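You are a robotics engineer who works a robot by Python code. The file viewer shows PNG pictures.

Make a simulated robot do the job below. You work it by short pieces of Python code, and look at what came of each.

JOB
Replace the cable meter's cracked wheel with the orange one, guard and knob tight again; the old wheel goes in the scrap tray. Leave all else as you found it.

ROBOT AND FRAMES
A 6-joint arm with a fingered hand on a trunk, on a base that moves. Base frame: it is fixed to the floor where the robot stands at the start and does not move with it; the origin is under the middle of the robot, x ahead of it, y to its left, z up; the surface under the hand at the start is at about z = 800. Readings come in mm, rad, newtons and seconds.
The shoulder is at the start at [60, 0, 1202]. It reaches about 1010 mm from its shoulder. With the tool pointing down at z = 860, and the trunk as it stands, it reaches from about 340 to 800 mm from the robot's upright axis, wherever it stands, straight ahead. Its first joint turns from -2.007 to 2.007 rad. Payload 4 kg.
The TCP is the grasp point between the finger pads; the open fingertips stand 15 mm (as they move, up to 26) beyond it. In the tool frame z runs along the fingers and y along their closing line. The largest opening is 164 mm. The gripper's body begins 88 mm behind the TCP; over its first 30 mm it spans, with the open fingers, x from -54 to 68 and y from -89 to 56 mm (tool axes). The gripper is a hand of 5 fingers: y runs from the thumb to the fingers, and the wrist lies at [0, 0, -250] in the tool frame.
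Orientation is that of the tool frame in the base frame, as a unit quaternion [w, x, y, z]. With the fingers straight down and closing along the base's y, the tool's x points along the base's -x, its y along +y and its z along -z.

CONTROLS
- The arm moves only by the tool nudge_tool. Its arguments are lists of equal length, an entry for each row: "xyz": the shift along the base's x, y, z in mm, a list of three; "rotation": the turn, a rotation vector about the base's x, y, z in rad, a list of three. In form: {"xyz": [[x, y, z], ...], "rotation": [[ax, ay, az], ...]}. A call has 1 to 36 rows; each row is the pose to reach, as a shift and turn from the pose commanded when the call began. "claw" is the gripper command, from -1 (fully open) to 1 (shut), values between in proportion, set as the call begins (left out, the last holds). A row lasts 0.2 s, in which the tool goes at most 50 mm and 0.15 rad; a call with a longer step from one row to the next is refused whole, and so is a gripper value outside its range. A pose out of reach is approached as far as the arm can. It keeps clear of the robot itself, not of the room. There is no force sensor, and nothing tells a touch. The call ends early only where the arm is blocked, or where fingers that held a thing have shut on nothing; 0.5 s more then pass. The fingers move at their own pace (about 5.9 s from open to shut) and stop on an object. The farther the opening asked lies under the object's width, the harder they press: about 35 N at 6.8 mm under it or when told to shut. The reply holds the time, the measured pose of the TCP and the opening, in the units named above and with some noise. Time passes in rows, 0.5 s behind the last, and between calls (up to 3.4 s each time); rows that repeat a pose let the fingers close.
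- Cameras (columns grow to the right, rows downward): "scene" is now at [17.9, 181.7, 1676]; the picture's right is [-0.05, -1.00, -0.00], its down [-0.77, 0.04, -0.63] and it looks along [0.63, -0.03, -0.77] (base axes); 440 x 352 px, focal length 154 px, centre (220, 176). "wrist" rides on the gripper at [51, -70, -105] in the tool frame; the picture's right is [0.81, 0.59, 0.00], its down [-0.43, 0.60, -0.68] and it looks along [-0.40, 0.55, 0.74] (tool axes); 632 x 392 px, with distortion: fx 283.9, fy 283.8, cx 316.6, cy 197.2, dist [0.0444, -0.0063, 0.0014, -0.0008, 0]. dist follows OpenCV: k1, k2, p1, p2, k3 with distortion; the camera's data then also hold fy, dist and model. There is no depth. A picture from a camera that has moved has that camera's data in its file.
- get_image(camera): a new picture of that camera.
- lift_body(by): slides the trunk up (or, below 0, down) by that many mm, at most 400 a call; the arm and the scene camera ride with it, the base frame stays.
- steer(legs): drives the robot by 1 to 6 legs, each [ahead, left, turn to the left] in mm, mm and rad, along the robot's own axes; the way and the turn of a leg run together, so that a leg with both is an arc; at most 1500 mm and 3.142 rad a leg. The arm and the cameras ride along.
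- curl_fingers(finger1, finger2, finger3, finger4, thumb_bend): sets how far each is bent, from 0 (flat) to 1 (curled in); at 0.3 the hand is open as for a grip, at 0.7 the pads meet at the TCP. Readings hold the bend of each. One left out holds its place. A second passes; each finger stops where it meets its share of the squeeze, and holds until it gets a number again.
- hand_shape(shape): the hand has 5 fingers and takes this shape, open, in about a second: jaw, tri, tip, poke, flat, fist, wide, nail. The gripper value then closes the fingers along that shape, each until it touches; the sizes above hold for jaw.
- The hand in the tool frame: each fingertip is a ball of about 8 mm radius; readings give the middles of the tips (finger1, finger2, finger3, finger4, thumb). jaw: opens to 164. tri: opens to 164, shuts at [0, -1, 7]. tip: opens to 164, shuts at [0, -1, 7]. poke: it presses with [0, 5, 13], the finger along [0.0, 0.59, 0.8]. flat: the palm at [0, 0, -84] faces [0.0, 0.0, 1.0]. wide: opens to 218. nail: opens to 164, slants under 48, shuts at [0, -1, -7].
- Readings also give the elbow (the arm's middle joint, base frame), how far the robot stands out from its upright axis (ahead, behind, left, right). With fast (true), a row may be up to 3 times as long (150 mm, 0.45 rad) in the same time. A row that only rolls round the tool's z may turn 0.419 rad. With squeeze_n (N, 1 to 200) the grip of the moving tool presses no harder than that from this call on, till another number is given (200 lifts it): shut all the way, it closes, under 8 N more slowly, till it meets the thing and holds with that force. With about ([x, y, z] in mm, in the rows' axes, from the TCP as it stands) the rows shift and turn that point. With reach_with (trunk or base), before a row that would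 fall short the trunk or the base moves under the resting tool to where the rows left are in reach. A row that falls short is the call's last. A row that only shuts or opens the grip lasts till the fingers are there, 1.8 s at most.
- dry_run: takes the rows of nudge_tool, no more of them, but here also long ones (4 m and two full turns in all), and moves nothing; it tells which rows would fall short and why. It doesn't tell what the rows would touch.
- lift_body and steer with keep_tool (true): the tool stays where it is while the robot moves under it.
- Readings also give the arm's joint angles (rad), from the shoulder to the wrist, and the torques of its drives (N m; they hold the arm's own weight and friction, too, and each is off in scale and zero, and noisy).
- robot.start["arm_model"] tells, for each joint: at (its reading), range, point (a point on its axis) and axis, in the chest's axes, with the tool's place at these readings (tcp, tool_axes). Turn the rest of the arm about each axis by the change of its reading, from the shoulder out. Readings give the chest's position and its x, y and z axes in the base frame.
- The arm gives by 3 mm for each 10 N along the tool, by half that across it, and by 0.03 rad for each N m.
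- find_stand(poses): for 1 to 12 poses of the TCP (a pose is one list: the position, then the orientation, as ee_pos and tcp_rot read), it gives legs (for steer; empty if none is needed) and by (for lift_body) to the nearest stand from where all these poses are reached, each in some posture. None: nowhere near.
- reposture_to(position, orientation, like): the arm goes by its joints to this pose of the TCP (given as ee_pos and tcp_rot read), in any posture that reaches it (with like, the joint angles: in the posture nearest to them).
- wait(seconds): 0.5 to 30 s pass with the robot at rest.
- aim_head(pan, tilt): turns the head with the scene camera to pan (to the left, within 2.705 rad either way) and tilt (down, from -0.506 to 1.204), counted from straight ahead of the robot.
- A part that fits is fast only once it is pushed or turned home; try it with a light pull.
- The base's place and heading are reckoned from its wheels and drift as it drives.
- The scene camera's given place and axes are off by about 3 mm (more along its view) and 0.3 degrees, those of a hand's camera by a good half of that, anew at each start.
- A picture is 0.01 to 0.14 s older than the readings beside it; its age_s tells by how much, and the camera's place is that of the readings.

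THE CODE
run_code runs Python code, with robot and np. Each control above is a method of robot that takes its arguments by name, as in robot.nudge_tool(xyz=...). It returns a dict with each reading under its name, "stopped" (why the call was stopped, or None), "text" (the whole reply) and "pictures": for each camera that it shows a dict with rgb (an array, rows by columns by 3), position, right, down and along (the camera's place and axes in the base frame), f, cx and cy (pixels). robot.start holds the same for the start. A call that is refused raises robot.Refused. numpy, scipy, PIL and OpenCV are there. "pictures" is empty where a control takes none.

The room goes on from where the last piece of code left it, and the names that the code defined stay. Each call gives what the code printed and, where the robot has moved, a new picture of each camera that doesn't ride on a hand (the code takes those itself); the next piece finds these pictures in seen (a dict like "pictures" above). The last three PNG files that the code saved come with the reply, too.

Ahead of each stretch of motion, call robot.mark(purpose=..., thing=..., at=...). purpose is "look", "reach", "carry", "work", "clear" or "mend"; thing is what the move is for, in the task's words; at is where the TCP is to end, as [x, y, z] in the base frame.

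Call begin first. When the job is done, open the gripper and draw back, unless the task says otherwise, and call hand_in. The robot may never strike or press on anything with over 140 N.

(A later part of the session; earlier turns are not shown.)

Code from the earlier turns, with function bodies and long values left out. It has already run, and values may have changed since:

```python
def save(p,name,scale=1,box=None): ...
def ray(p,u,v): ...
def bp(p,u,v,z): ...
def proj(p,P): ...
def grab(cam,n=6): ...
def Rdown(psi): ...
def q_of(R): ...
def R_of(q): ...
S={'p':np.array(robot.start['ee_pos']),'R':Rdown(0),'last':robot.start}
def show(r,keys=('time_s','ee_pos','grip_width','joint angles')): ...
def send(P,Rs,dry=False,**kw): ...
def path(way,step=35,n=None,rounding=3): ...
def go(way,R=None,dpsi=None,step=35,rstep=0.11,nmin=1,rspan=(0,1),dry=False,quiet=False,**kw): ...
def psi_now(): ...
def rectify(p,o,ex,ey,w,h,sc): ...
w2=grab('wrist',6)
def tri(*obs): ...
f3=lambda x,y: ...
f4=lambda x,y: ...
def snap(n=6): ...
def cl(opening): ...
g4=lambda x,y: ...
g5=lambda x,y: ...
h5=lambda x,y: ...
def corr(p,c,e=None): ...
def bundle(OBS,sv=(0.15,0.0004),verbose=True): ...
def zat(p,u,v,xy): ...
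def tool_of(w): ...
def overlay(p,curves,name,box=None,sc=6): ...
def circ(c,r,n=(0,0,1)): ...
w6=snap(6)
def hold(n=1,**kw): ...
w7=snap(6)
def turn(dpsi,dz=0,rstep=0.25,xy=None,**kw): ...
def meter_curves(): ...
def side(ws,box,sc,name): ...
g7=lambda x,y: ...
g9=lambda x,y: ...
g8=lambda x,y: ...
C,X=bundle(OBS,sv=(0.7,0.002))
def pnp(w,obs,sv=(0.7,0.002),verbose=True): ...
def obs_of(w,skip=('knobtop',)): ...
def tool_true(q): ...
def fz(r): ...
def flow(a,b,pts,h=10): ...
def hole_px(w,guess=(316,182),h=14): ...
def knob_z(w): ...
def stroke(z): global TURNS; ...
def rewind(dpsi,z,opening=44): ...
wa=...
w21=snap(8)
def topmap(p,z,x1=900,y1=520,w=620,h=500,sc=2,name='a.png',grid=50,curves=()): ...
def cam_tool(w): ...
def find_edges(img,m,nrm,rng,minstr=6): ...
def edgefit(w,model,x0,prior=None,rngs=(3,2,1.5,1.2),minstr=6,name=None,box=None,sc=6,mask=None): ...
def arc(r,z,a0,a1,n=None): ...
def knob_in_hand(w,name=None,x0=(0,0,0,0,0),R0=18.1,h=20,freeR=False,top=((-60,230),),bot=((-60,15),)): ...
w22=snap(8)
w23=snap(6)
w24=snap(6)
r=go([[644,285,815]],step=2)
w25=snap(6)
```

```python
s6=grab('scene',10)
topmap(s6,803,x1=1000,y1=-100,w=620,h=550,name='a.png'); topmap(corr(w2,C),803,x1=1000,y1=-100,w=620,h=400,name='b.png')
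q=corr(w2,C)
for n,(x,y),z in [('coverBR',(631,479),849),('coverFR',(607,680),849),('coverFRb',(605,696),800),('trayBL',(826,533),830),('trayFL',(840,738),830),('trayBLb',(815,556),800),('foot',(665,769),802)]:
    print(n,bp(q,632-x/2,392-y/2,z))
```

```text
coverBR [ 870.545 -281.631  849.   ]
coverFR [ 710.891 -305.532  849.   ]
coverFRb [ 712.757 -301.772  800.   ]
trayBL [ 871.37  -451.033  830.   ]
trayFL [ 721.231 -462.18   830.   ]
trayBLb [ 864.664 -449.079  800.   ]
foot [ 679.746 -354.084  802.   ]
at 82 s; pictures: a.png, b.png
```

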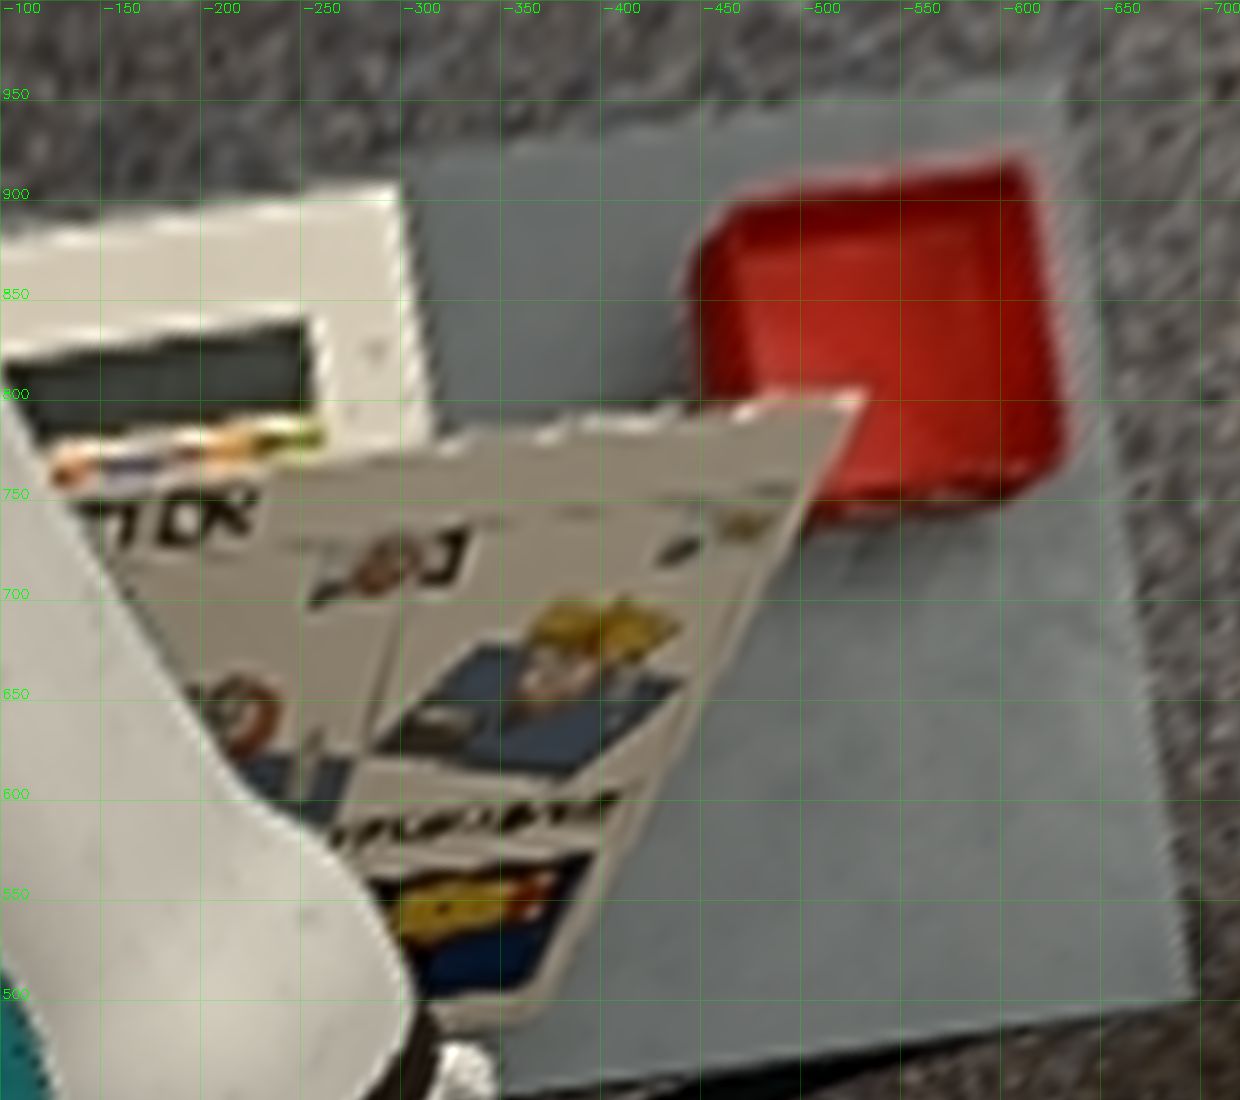

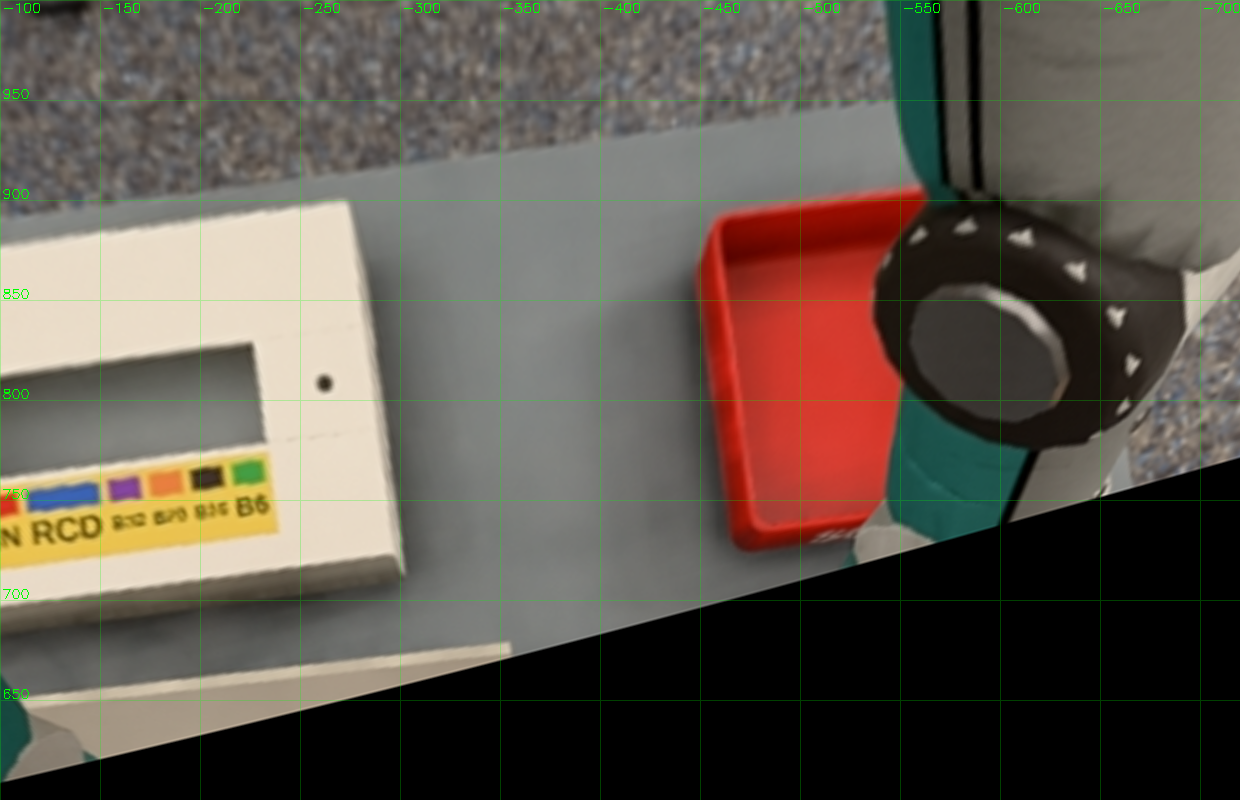

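```python
robot.mark(purpose='clear',thing='knob',at=[644,285,870])
r=send([S['p'],S['p']+[0,0,1.5]],[np.zeros(3)]*2,claw=cl(46)); show(r)
w26=snap(6); print(knob_in_hand(w26,None,R0=18.3,h=16.2)[0])
robot.mark(purpose='reach',thing='guard',at=[774.7,97.8,882.5])
r=go([[644,285,925],[735,160,935],[774.7,97.8,925],[774.7,97.8,908]],R=Rdown(0.131),rspan=(0.2,0.95),step=30); print(r['joint torques'])
w27=snap(8); overlay(corr(w27,C),meter_curves()[:2],'a.png',sc=2); save(w27,'b.png',5,(180,40,460,280))
```

```text
{'time_s': 83.7, 'ee_pos': [644.1, 284.6, 817.3], 'grip_width': 46.2, 'joint angles': [-0.826, 0.85, 0.0, 1.794, 0.003, 0.501, 0.78]} psi -1.520 z [-0.003, -0.003, -1.0] stopped None
[ 1.168 -0.645 -1.232 -0.003  0.007]
{'time_s': 88.4, 'ee_pos': [774.9, 97.4, 907.4], 'grip_width': 46.2, 'joint angles': [-0.38, 0.646, 0.0, 1.855, 0.003, 0.637, -1.321]} psi 0.134 z [0.002, 0.002, -1.0] stopped None
[0.06, -21.76, 0.64, -4.59, -0.19, 0.02, 0.03]
at 88 s; pictures: scene, a.png, b.png
```

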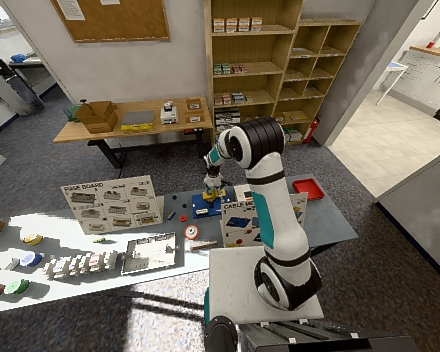

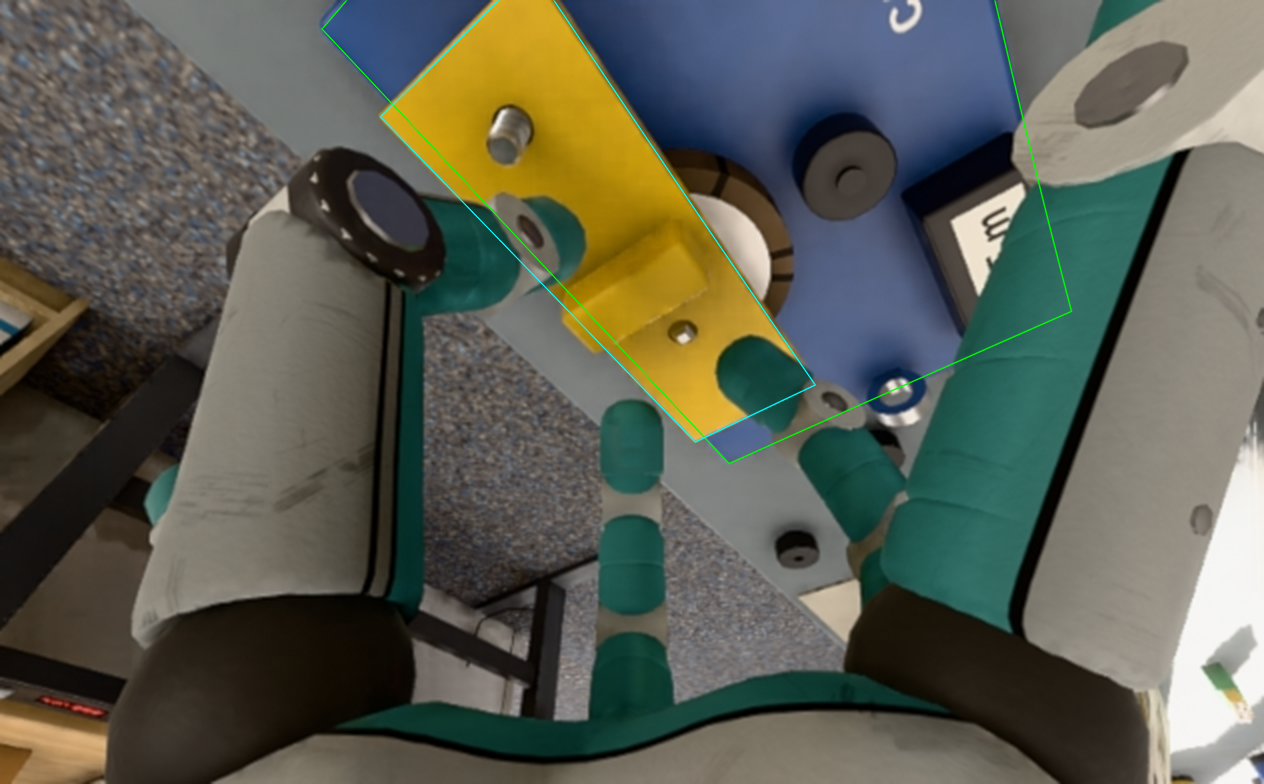

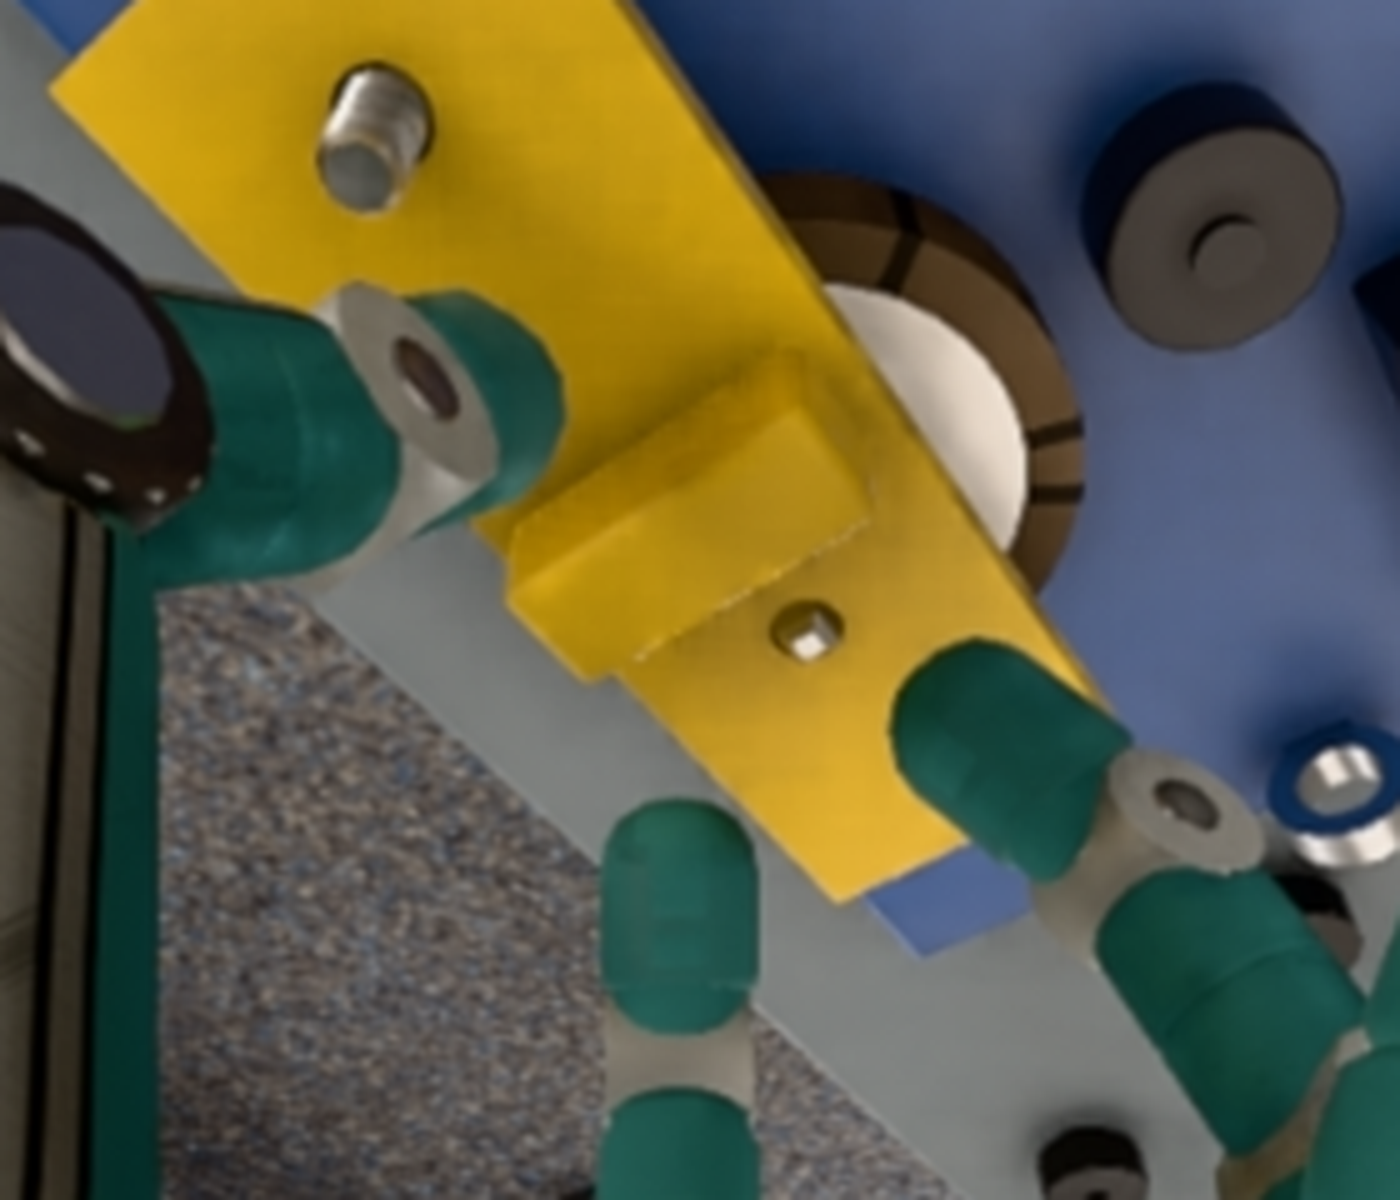

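```python
r=go([[774.7,97.8,883]],step=7,claw=cl(30)); print(r['joint torques'],r['fingertips'])
w28=snap(8)
r=hold(1,claw=1,squeeze_n=20); show(r); print(r['joint torques'],r['fingertips'])
w29=snap(8); overlay(corr(w28,C),meter_curves()[:2],'a.png',sc=2); save(w29,'b.png',2)
```

```text
{'time_s': 89.7, 'ee_pos': [776.3, 97.5, 882.9], 'grip_width': 29.4, 'joint angles': [-0.38, 0.698, 0.0, 1.843, 0.003, 0.595, -1.319]} psi 0.134 z [0.002, 0.002, -1.0] stopped None
[0.24, -22.54, 0.62, -3.97, 0.0, 0.12, -0.06] [[110.7, -36.4, -9.9], [11.2, 16.4, 6.1], [-12.2, 17.9, 6.0], [-111.3, -36.5, -9.3], [0.4, -19.4, 4.4]]
{'time_s': 91.2, 'ee_pos': [775.9, 98.7, 883.0], 'grip_width': 15.5, 'joint angles': [-0.382, 0.698, 0.0, 1.843, 0.003, 0.597, -1.319]} psi 0.134 z [0.002, 0.002, -1.0] stopped None
[1.3, -21.6, 0.72, -3.8, -0.23, 0.16, -0.07] [[102.6, -33.4, -2.6], [7.2, 11.9, 6.3], [-7.0, 13.3, 6.5], [-104.5, -33.6, -2.7], [-0.4, -13.3, 5.8]]
at 91 s; pictures: scene, a.png, b.png
```

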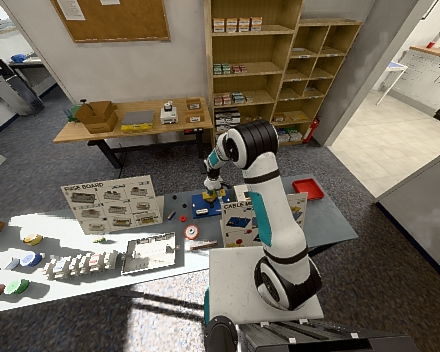

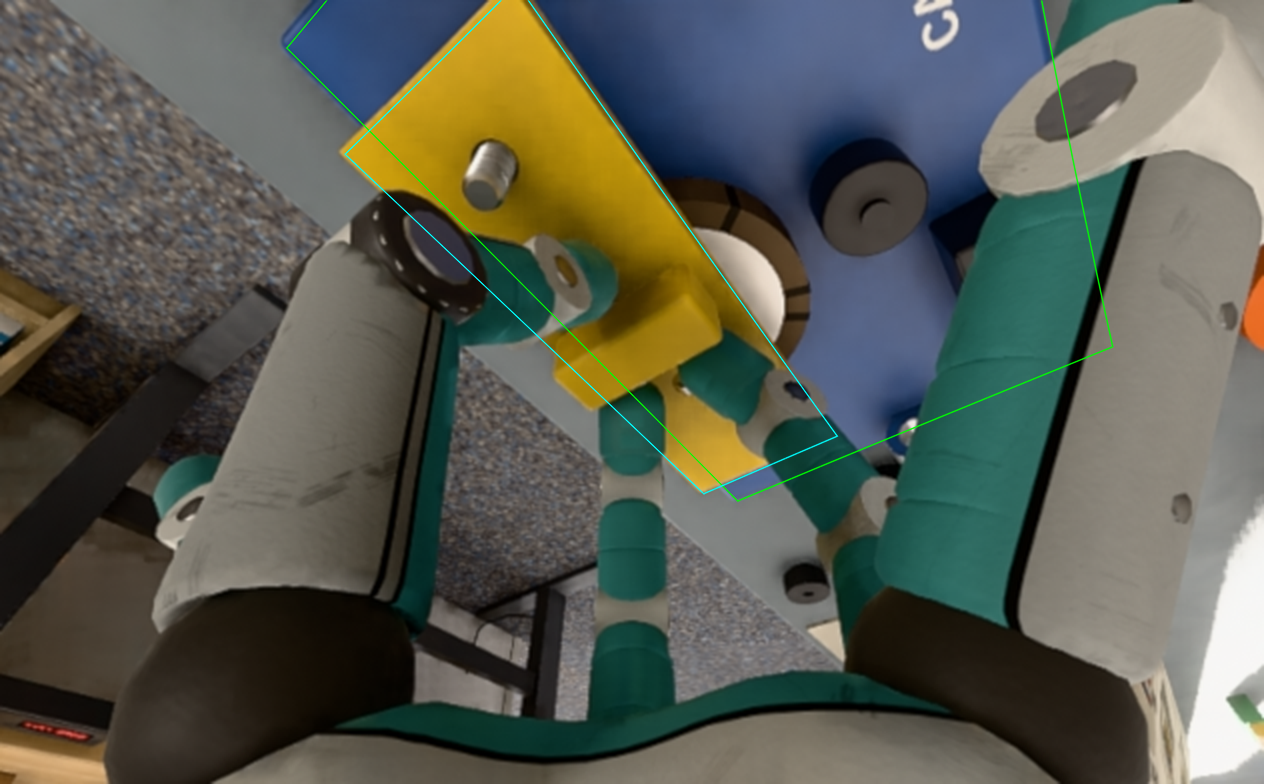

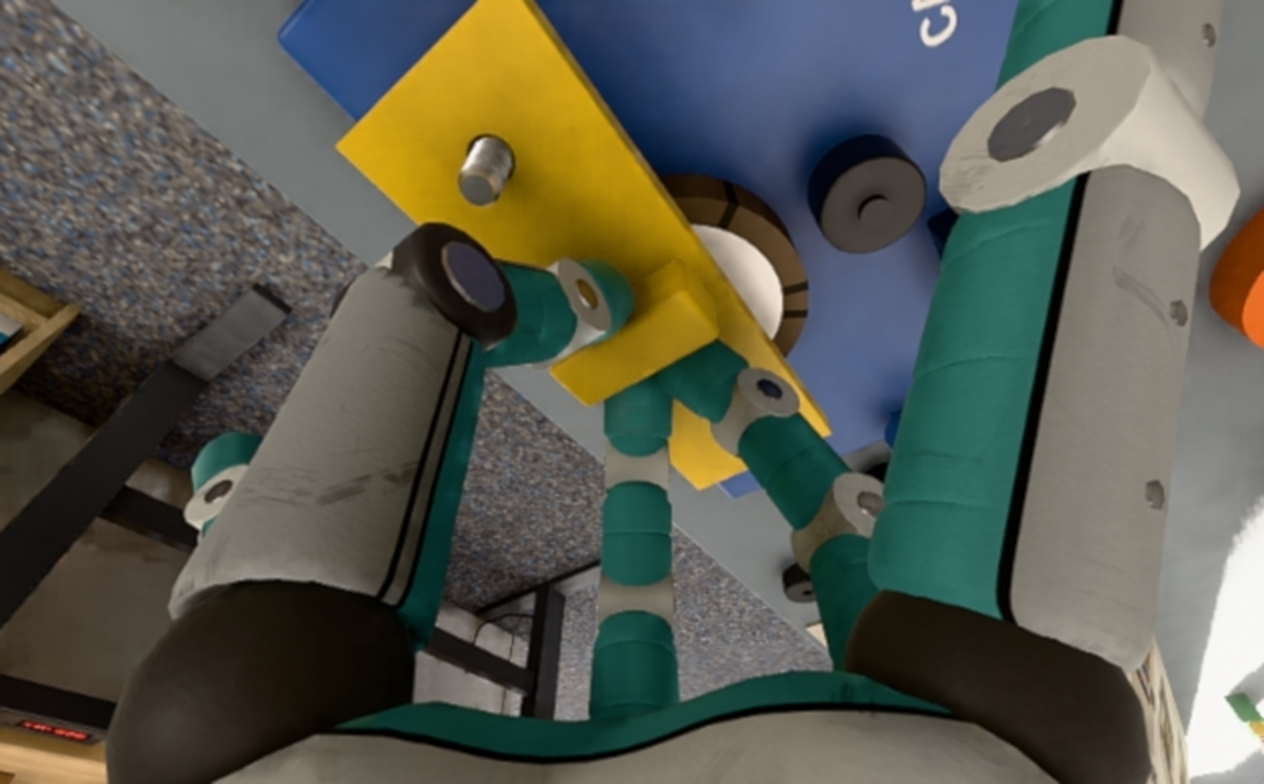

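```python
robot.mark(purpose='carry',thing='guard',at=[797,-373,823])
r=go([[774.7,98.3,888]],step=2); print(r['joint torques'],r['fingertips'])
w30=snap(6)
if r['joint torques'][1]>-26.5:
    r=go([[774.7,98.3,912]],step=5); print(r['joint torques'],r['fingertips'])
w31=snap(8); save(w30,'a.png',2); save(w31,'b.png',2)
```

```text
{'time_s': 92.4, 'ee_pos': [774.9, 99.0, 887.6], 'grip_width': 15.5, 'joint angles': [-0.382, 0.689, 0.0, 1.848, 0.003, 0.6, -1.318]} psi 0.134 z [0.002, 0.002, -1.0] stopped None
[0.31, -24.15, 0.65, -4.68, -0.06, 0.14, -0.06] [[100.3, -32.2, -0.4], [7.2, 11.9, 6.3], [-6.7, 11.9, 5.3], [-90.1, -29.1, 4.6], [-0.4, -13.3, 5.8]]
{'time_s': 93.9, 'ee_pos': [774.5, 98.2, 913.8], 'grip_width': 14.6, 'joint angles': [-0.384, 0.635, 0.0, 1.855, 0.003, 0.648, -1.316]} psi 0.134 z [0.002, 0.002, -1.0] stopped None
[0.12, -23.58, 0.57, -4.98, -0.08, 0.22, -0.02] [[100.3, -32.2, -0.4], [7.8, 11.1, 5.9], [-6.7, 11.9, 5.3], [-90.1, -29.1, 4.6], [-0.4, -13.3, 5.8]]
at 94 s; pictures: scene, a.png, b.png
```

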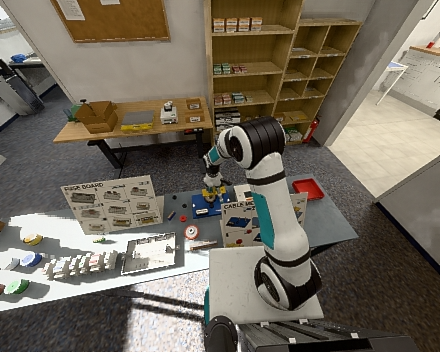

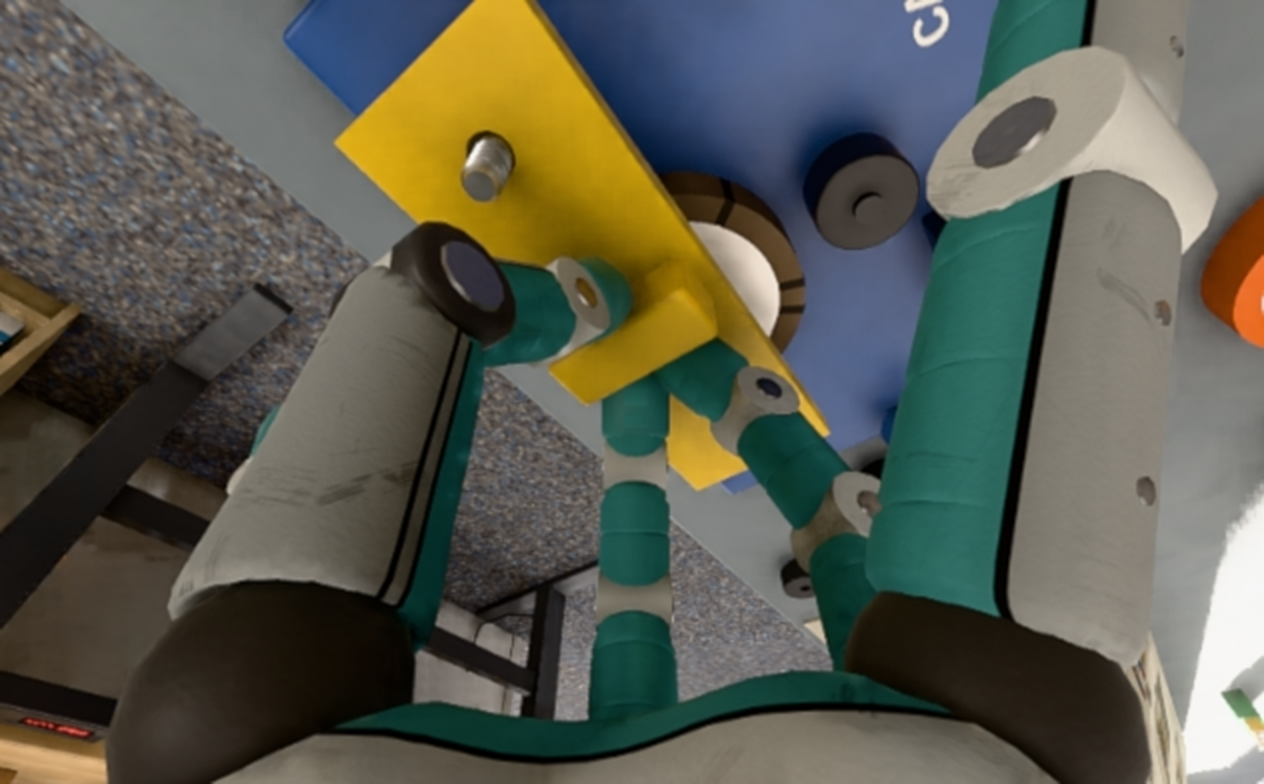

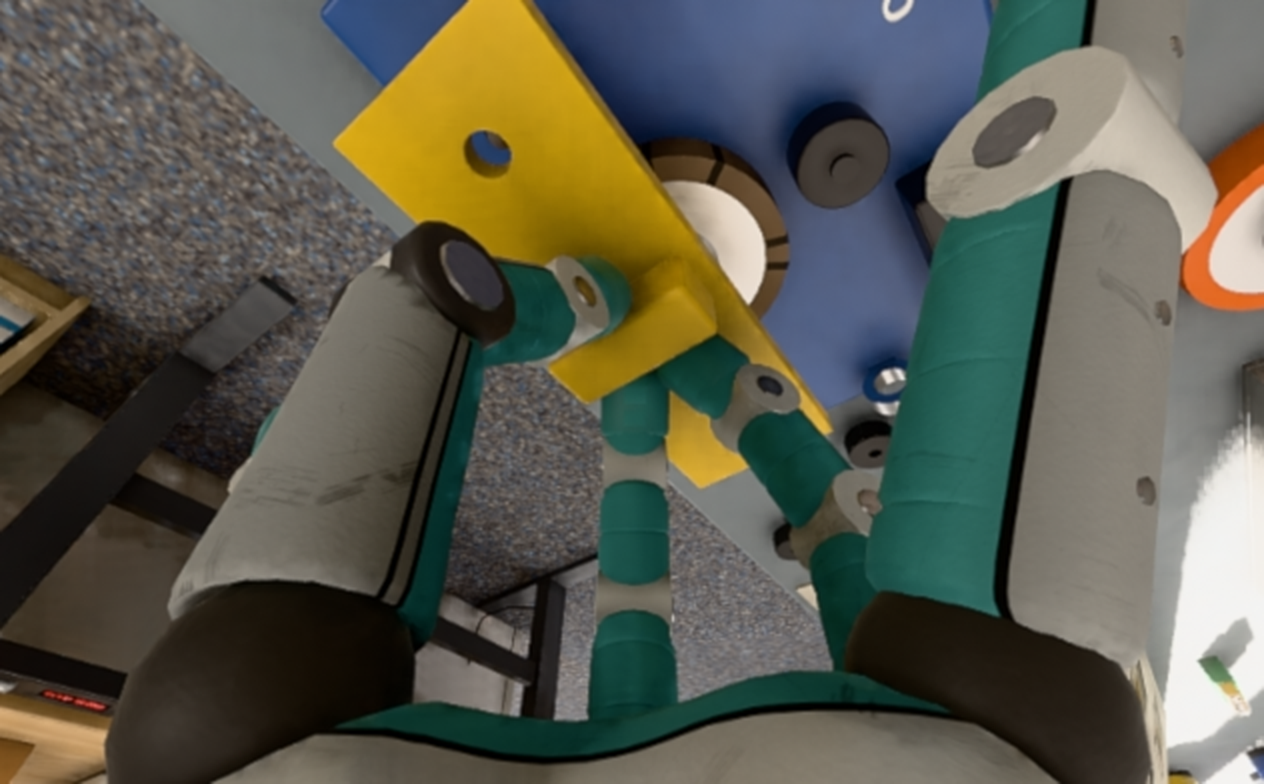

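```python
r=go([[785,60,930],[805,-150,930],[800,-373,925],[800,-373,880]],step=36); print(r['joint torques'],r['fingertips'])
w32=snap(8)
def rect(c,ang,l,w_,z):
    u=np.array([-np.sin(ang),np.cos(ang),0]);v=np.array([np.cos(ang),np.sin(ang),0]);c=np.array([c[0],c[1],z])
    P=np.array([c+a*u*l/2+b*v*w_/2 for a,b in[(1,1),(1,-1),(-1,-1),(-1,1),(1,1)]]);return np.concatenate([np.linspace(a,b,12) for a,b in zip(P[:-1],P[1:])])
overlay(corr(w32,C),[rect((799.3,-373),0.131,142,48,800),rect((799.3,-373),0.131,142,48,832)],'a.png',sc=2)
```

```text
{'time_s': 98.1, 'ee_pos': [802.4, -374.4, 879.3], 'grip_width': 14.7, 'joint angles': [0.504, 0.819, 0.0, 1.621, 0.005, 0.702, -2.206]} psi 0.134 z [0.002, 0.004, -1.0] stopped None
[-0.42, -26.73, 0.62, -5.51, -0.03, -0.07, 0.02] [[100.3, -32.2, -0.4], [7.8, 11.1, 5.9], [-8.1, 11.5, 6.1], [-90.1, -29.1, 4.6], [0.1, -15.0, 5.5]]
at 98 s; pictures: scene, a.png
```

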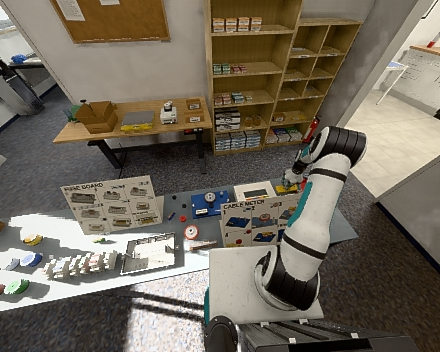

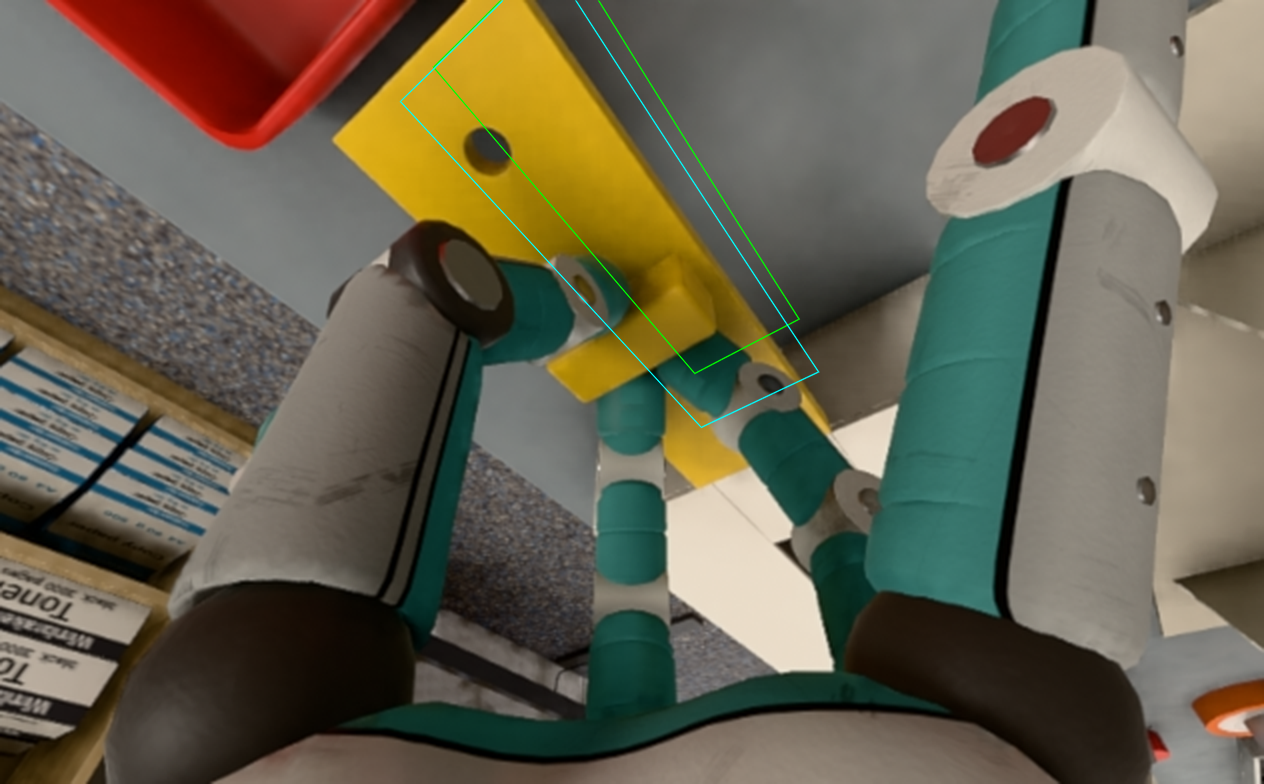

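```python
U=np.array([-np.sin(0.131),np.cos(0.131),0]);V=np.array([np.cos(0.131),np.sin(0.131),0])
q=corr(w32,C); c0=np.array([799.3,-373,0])
dc=[(bp(q,x/2,y/2,z)-c0)@U for x,y,z in[(835,428,849),(895,403,849),(790,330,800),(920,275,800)]]
dt=[(bp(q,x/2,y/2,z)-c0)@U for x,y,z in[(272,140,832),(415,0,832)]]
print(np.round(dc,1),np.round(dt,1)); sh=(min(dc)+max(dt))/2; print(sh)
assert min(dc)-max(dt)>155
GP=np.array([800,-373,0])+U*sh
r=go([GP+[0,0,865],GP+[0,0,827]],step=13); print(r['joint torques'])
w33=snap(4)
r=go([GP+[0,0,822]],step=2.5); print(r['joint torques'])
w34=snap(6); save(w34,'a.png',2)
```

```text
[82.3 82.4 74.1 79.1] [-83.6 -82. ]
-3.946361120273849
{'time_s': 99.5, 'ee_pos': [801.6, -377.6, 826.3], 'grip_width': 15.2, 'joint angles': [0.51, 0.93, 0.0, 1.58, 0.007, 0.63, -2.213]} psi 0.134 z [0.002, 0.004, -1.0] stopped None
[0.06, -27.3, 0.82, -4.93, -0.12, -0.08, 0.0]
{'time_s': 100.1, 'ee_pos': [801.0, -377.6, 823.4], 'grip_width': 15.2, 'joint angles': [0.51, 0.937, 0.0, 1.578, 0.005, 0.623, -2.211]} psi 0.134 z [0.002, 0.002, -1.0] stopped None
[-1.06, -24.47, 0.55, -4.1, 0.04, -0.07, 0.03]
at 100 s; pictures: scene, a.png
```

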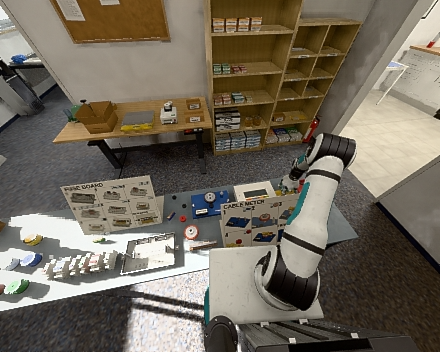

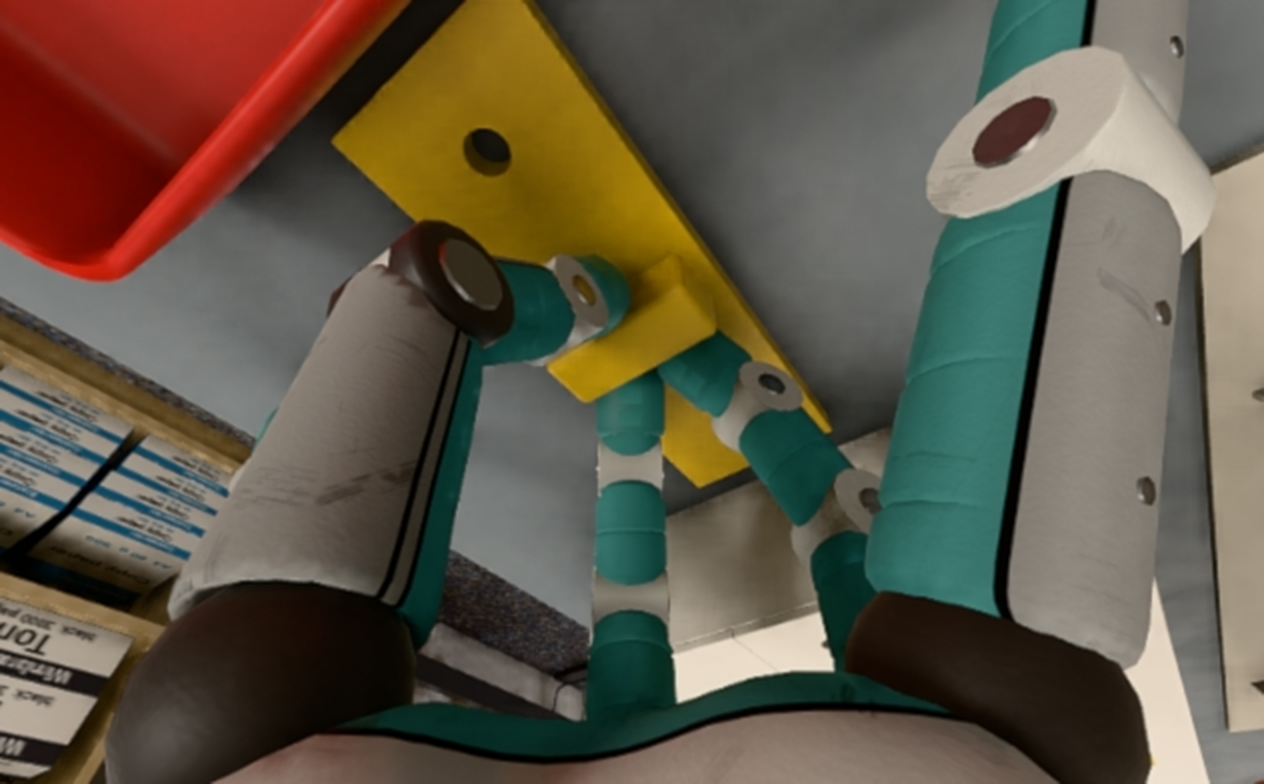

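```python
robot.mark(purpose='clear',thing='guard',at=(GP+[0,0,900]).round(1).tolist())
r=send([S['p'],S['p']+[0,0,1]],[np.zeros(3)]*2,claw=cl(30)); show(r)
w35=snap(8)
robot.mark(purpose='reach',thing='cracked wheel',at=[771.6,123.6,856])
r=go([GP+[0,0,930],[805,-150,935],[771.6,123.6,930],[771.6,123.6,900]],step=36,claw=cl(46)); print(r['joint torques'],r['fingertips'])
w36=snap(8); save(w35,'a.png',1.5); save(w36,'b.png',2)
```

```text
{'time_s': 101.8, 'ee_pos': [801.4, -377.7, 824.2], 'grip_width': 33.6, 'joint angles': [0.508, 0.935, 0.0, 1.581, 0.007, 0.625, -2.211]} psi 0.134 z [0.002, 0.004, -1.0] stopped None
{'time_s': 106.5, 'ee_pos': [771.7, 124.4, 901.1], 'grip_width': 46.0, 'joint angles': [-0.431, 0.674, 0.0, 1.824, 0.003, 0.641, -1.269]} psi 0.134 z [0.002, 0.002, -1.0] stopped None
[0.38, -23.31, 0.69, -4.62, 0.02, -0.03, -0.04] [[110.5, -35.1, -8.6], [18.1, 25.4, 5.7], [-17.9, 23.2, 7.1], [-113.0, -37.0, -10.4], [-0.4, -31.3, 6.6]]
at 107 s; pictures: scene, a.png, b.png
```

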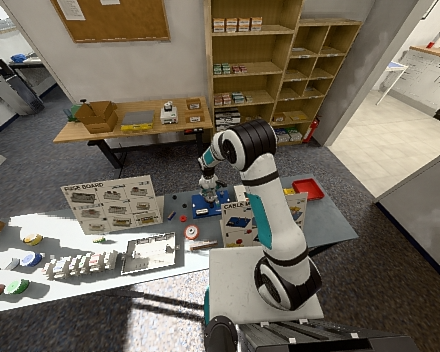

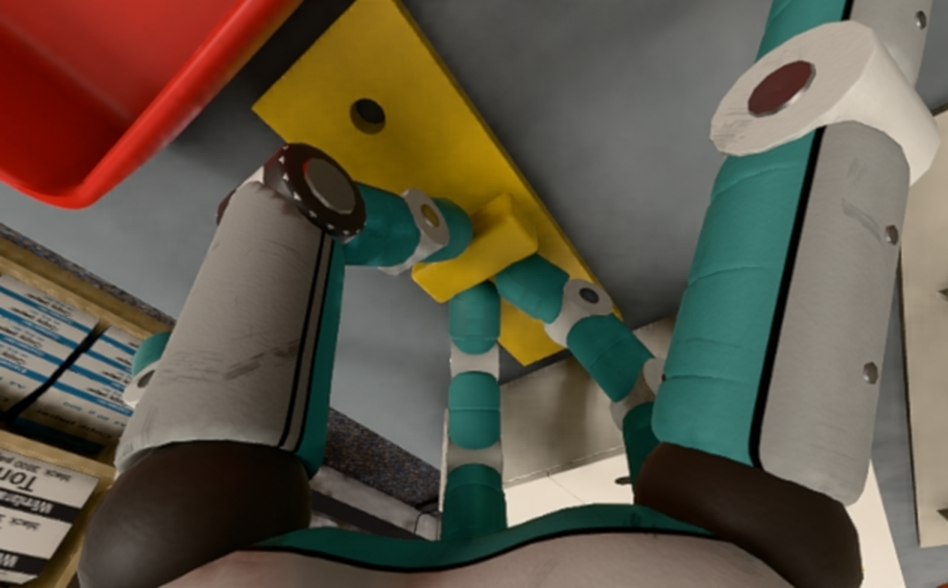

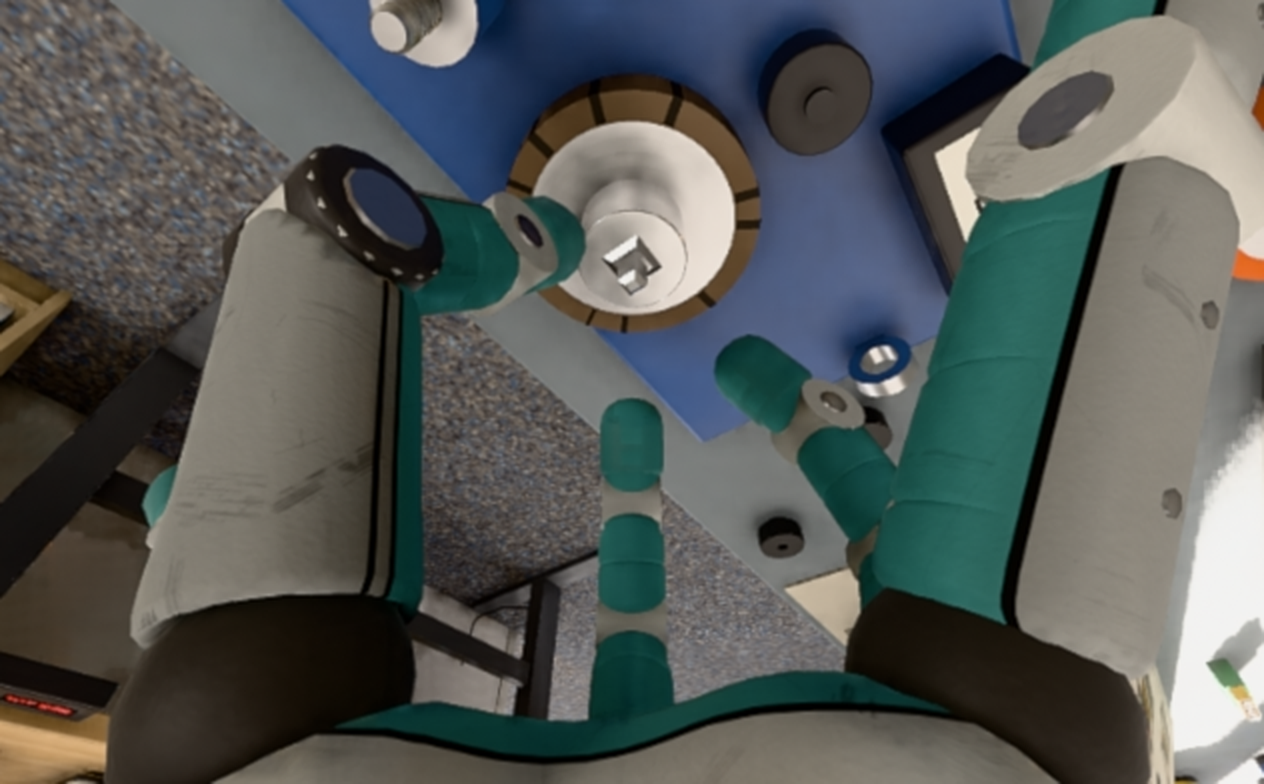

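```python
save(w36,'a.png',9,(240,25,400,175))
def seg(a,b,n=6,t0=0.15,t1=0.85): 
    a=np.array(a,float);b=np.array(b,float);return a+(b-a)*np.linspace(t0,t1,n)[:,None]
def square(s,z,ang):
    c=[np.array([np.cos(ang+np.pi/4+k*np.pi/2),np.sin(ang+np.pi/4+k*np.pi/2),0])*s/np.sqrt(2)+[0,0,z] for k in range(5)]
    return [seg(c[k],c[k+1]) for k in range(4)]
# orange wheel dims from w22 + w23 (square corners)
sq22=[(207,50),(270,84),(262,130),(203,99)]; sq23=[(38,165),(136,206),(135,262),(44,226)]
P=[tri((corr(w22,C),a[0]/2,a[1]/2),(corr(w23,C),b[0]/2,b[1]/2)) for a,b in zip(sq22,sq23)]
for p_ in P: print(p_)
P=np.array([p_[0] for p_ in P]); print(P.mean(0),[np.linalg.norm(P[i]-P[i-1]).round(1) for i in range(4)],[np.rad2deg(np.arctan2(*(P[i]-P[i-1])[[1,0]])).round(1) for i in range(4)])
q=corr(w36,C)
def model(x):
    c=np.array([x[0],x[1],0])
    return [proj(q,k+c) for k in [arc(x[2],837.6,30,150),arc(x[3],838,10,320),arc(x[4],x[5],150,300),arc(x[2],x[6],200,290)]]
print(edgefit(w36,model,[771,123,40,33,15.5,857,822],name='b.png',box=(240,25,400,175),sc=7,rngs=(4,3,2,1.5)))
```

```text
(array([553.412, 234.901, 838.262]), [0.8, 0.8])
(array([564.643, 240.548, 838.492]), [0.8, 0.8])
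(array([569.72 , 229.928, 838.685]), [0.9, 0.9])
(array([558.542, 224.758, 838.712]), [0.9, 0.9])
[561.579 232.534 838.538] [np.float64(11.4), np.float64(12.6), np.float64(11.8), np.float64(12.3)] [np.float64(116.8), np.float64(26.7), np.float64(-64.5), np.float64(-155.2)]
(array([771.157, 123.958,  40.115,  32.084,  15.315, 857.784, 823.124]), array([0.059, 0.057, 0.102, 0.049, 0.125, 0.379, 0.732]), (82, 0.11))
at 107 s; pictures: a.png, b.png
```

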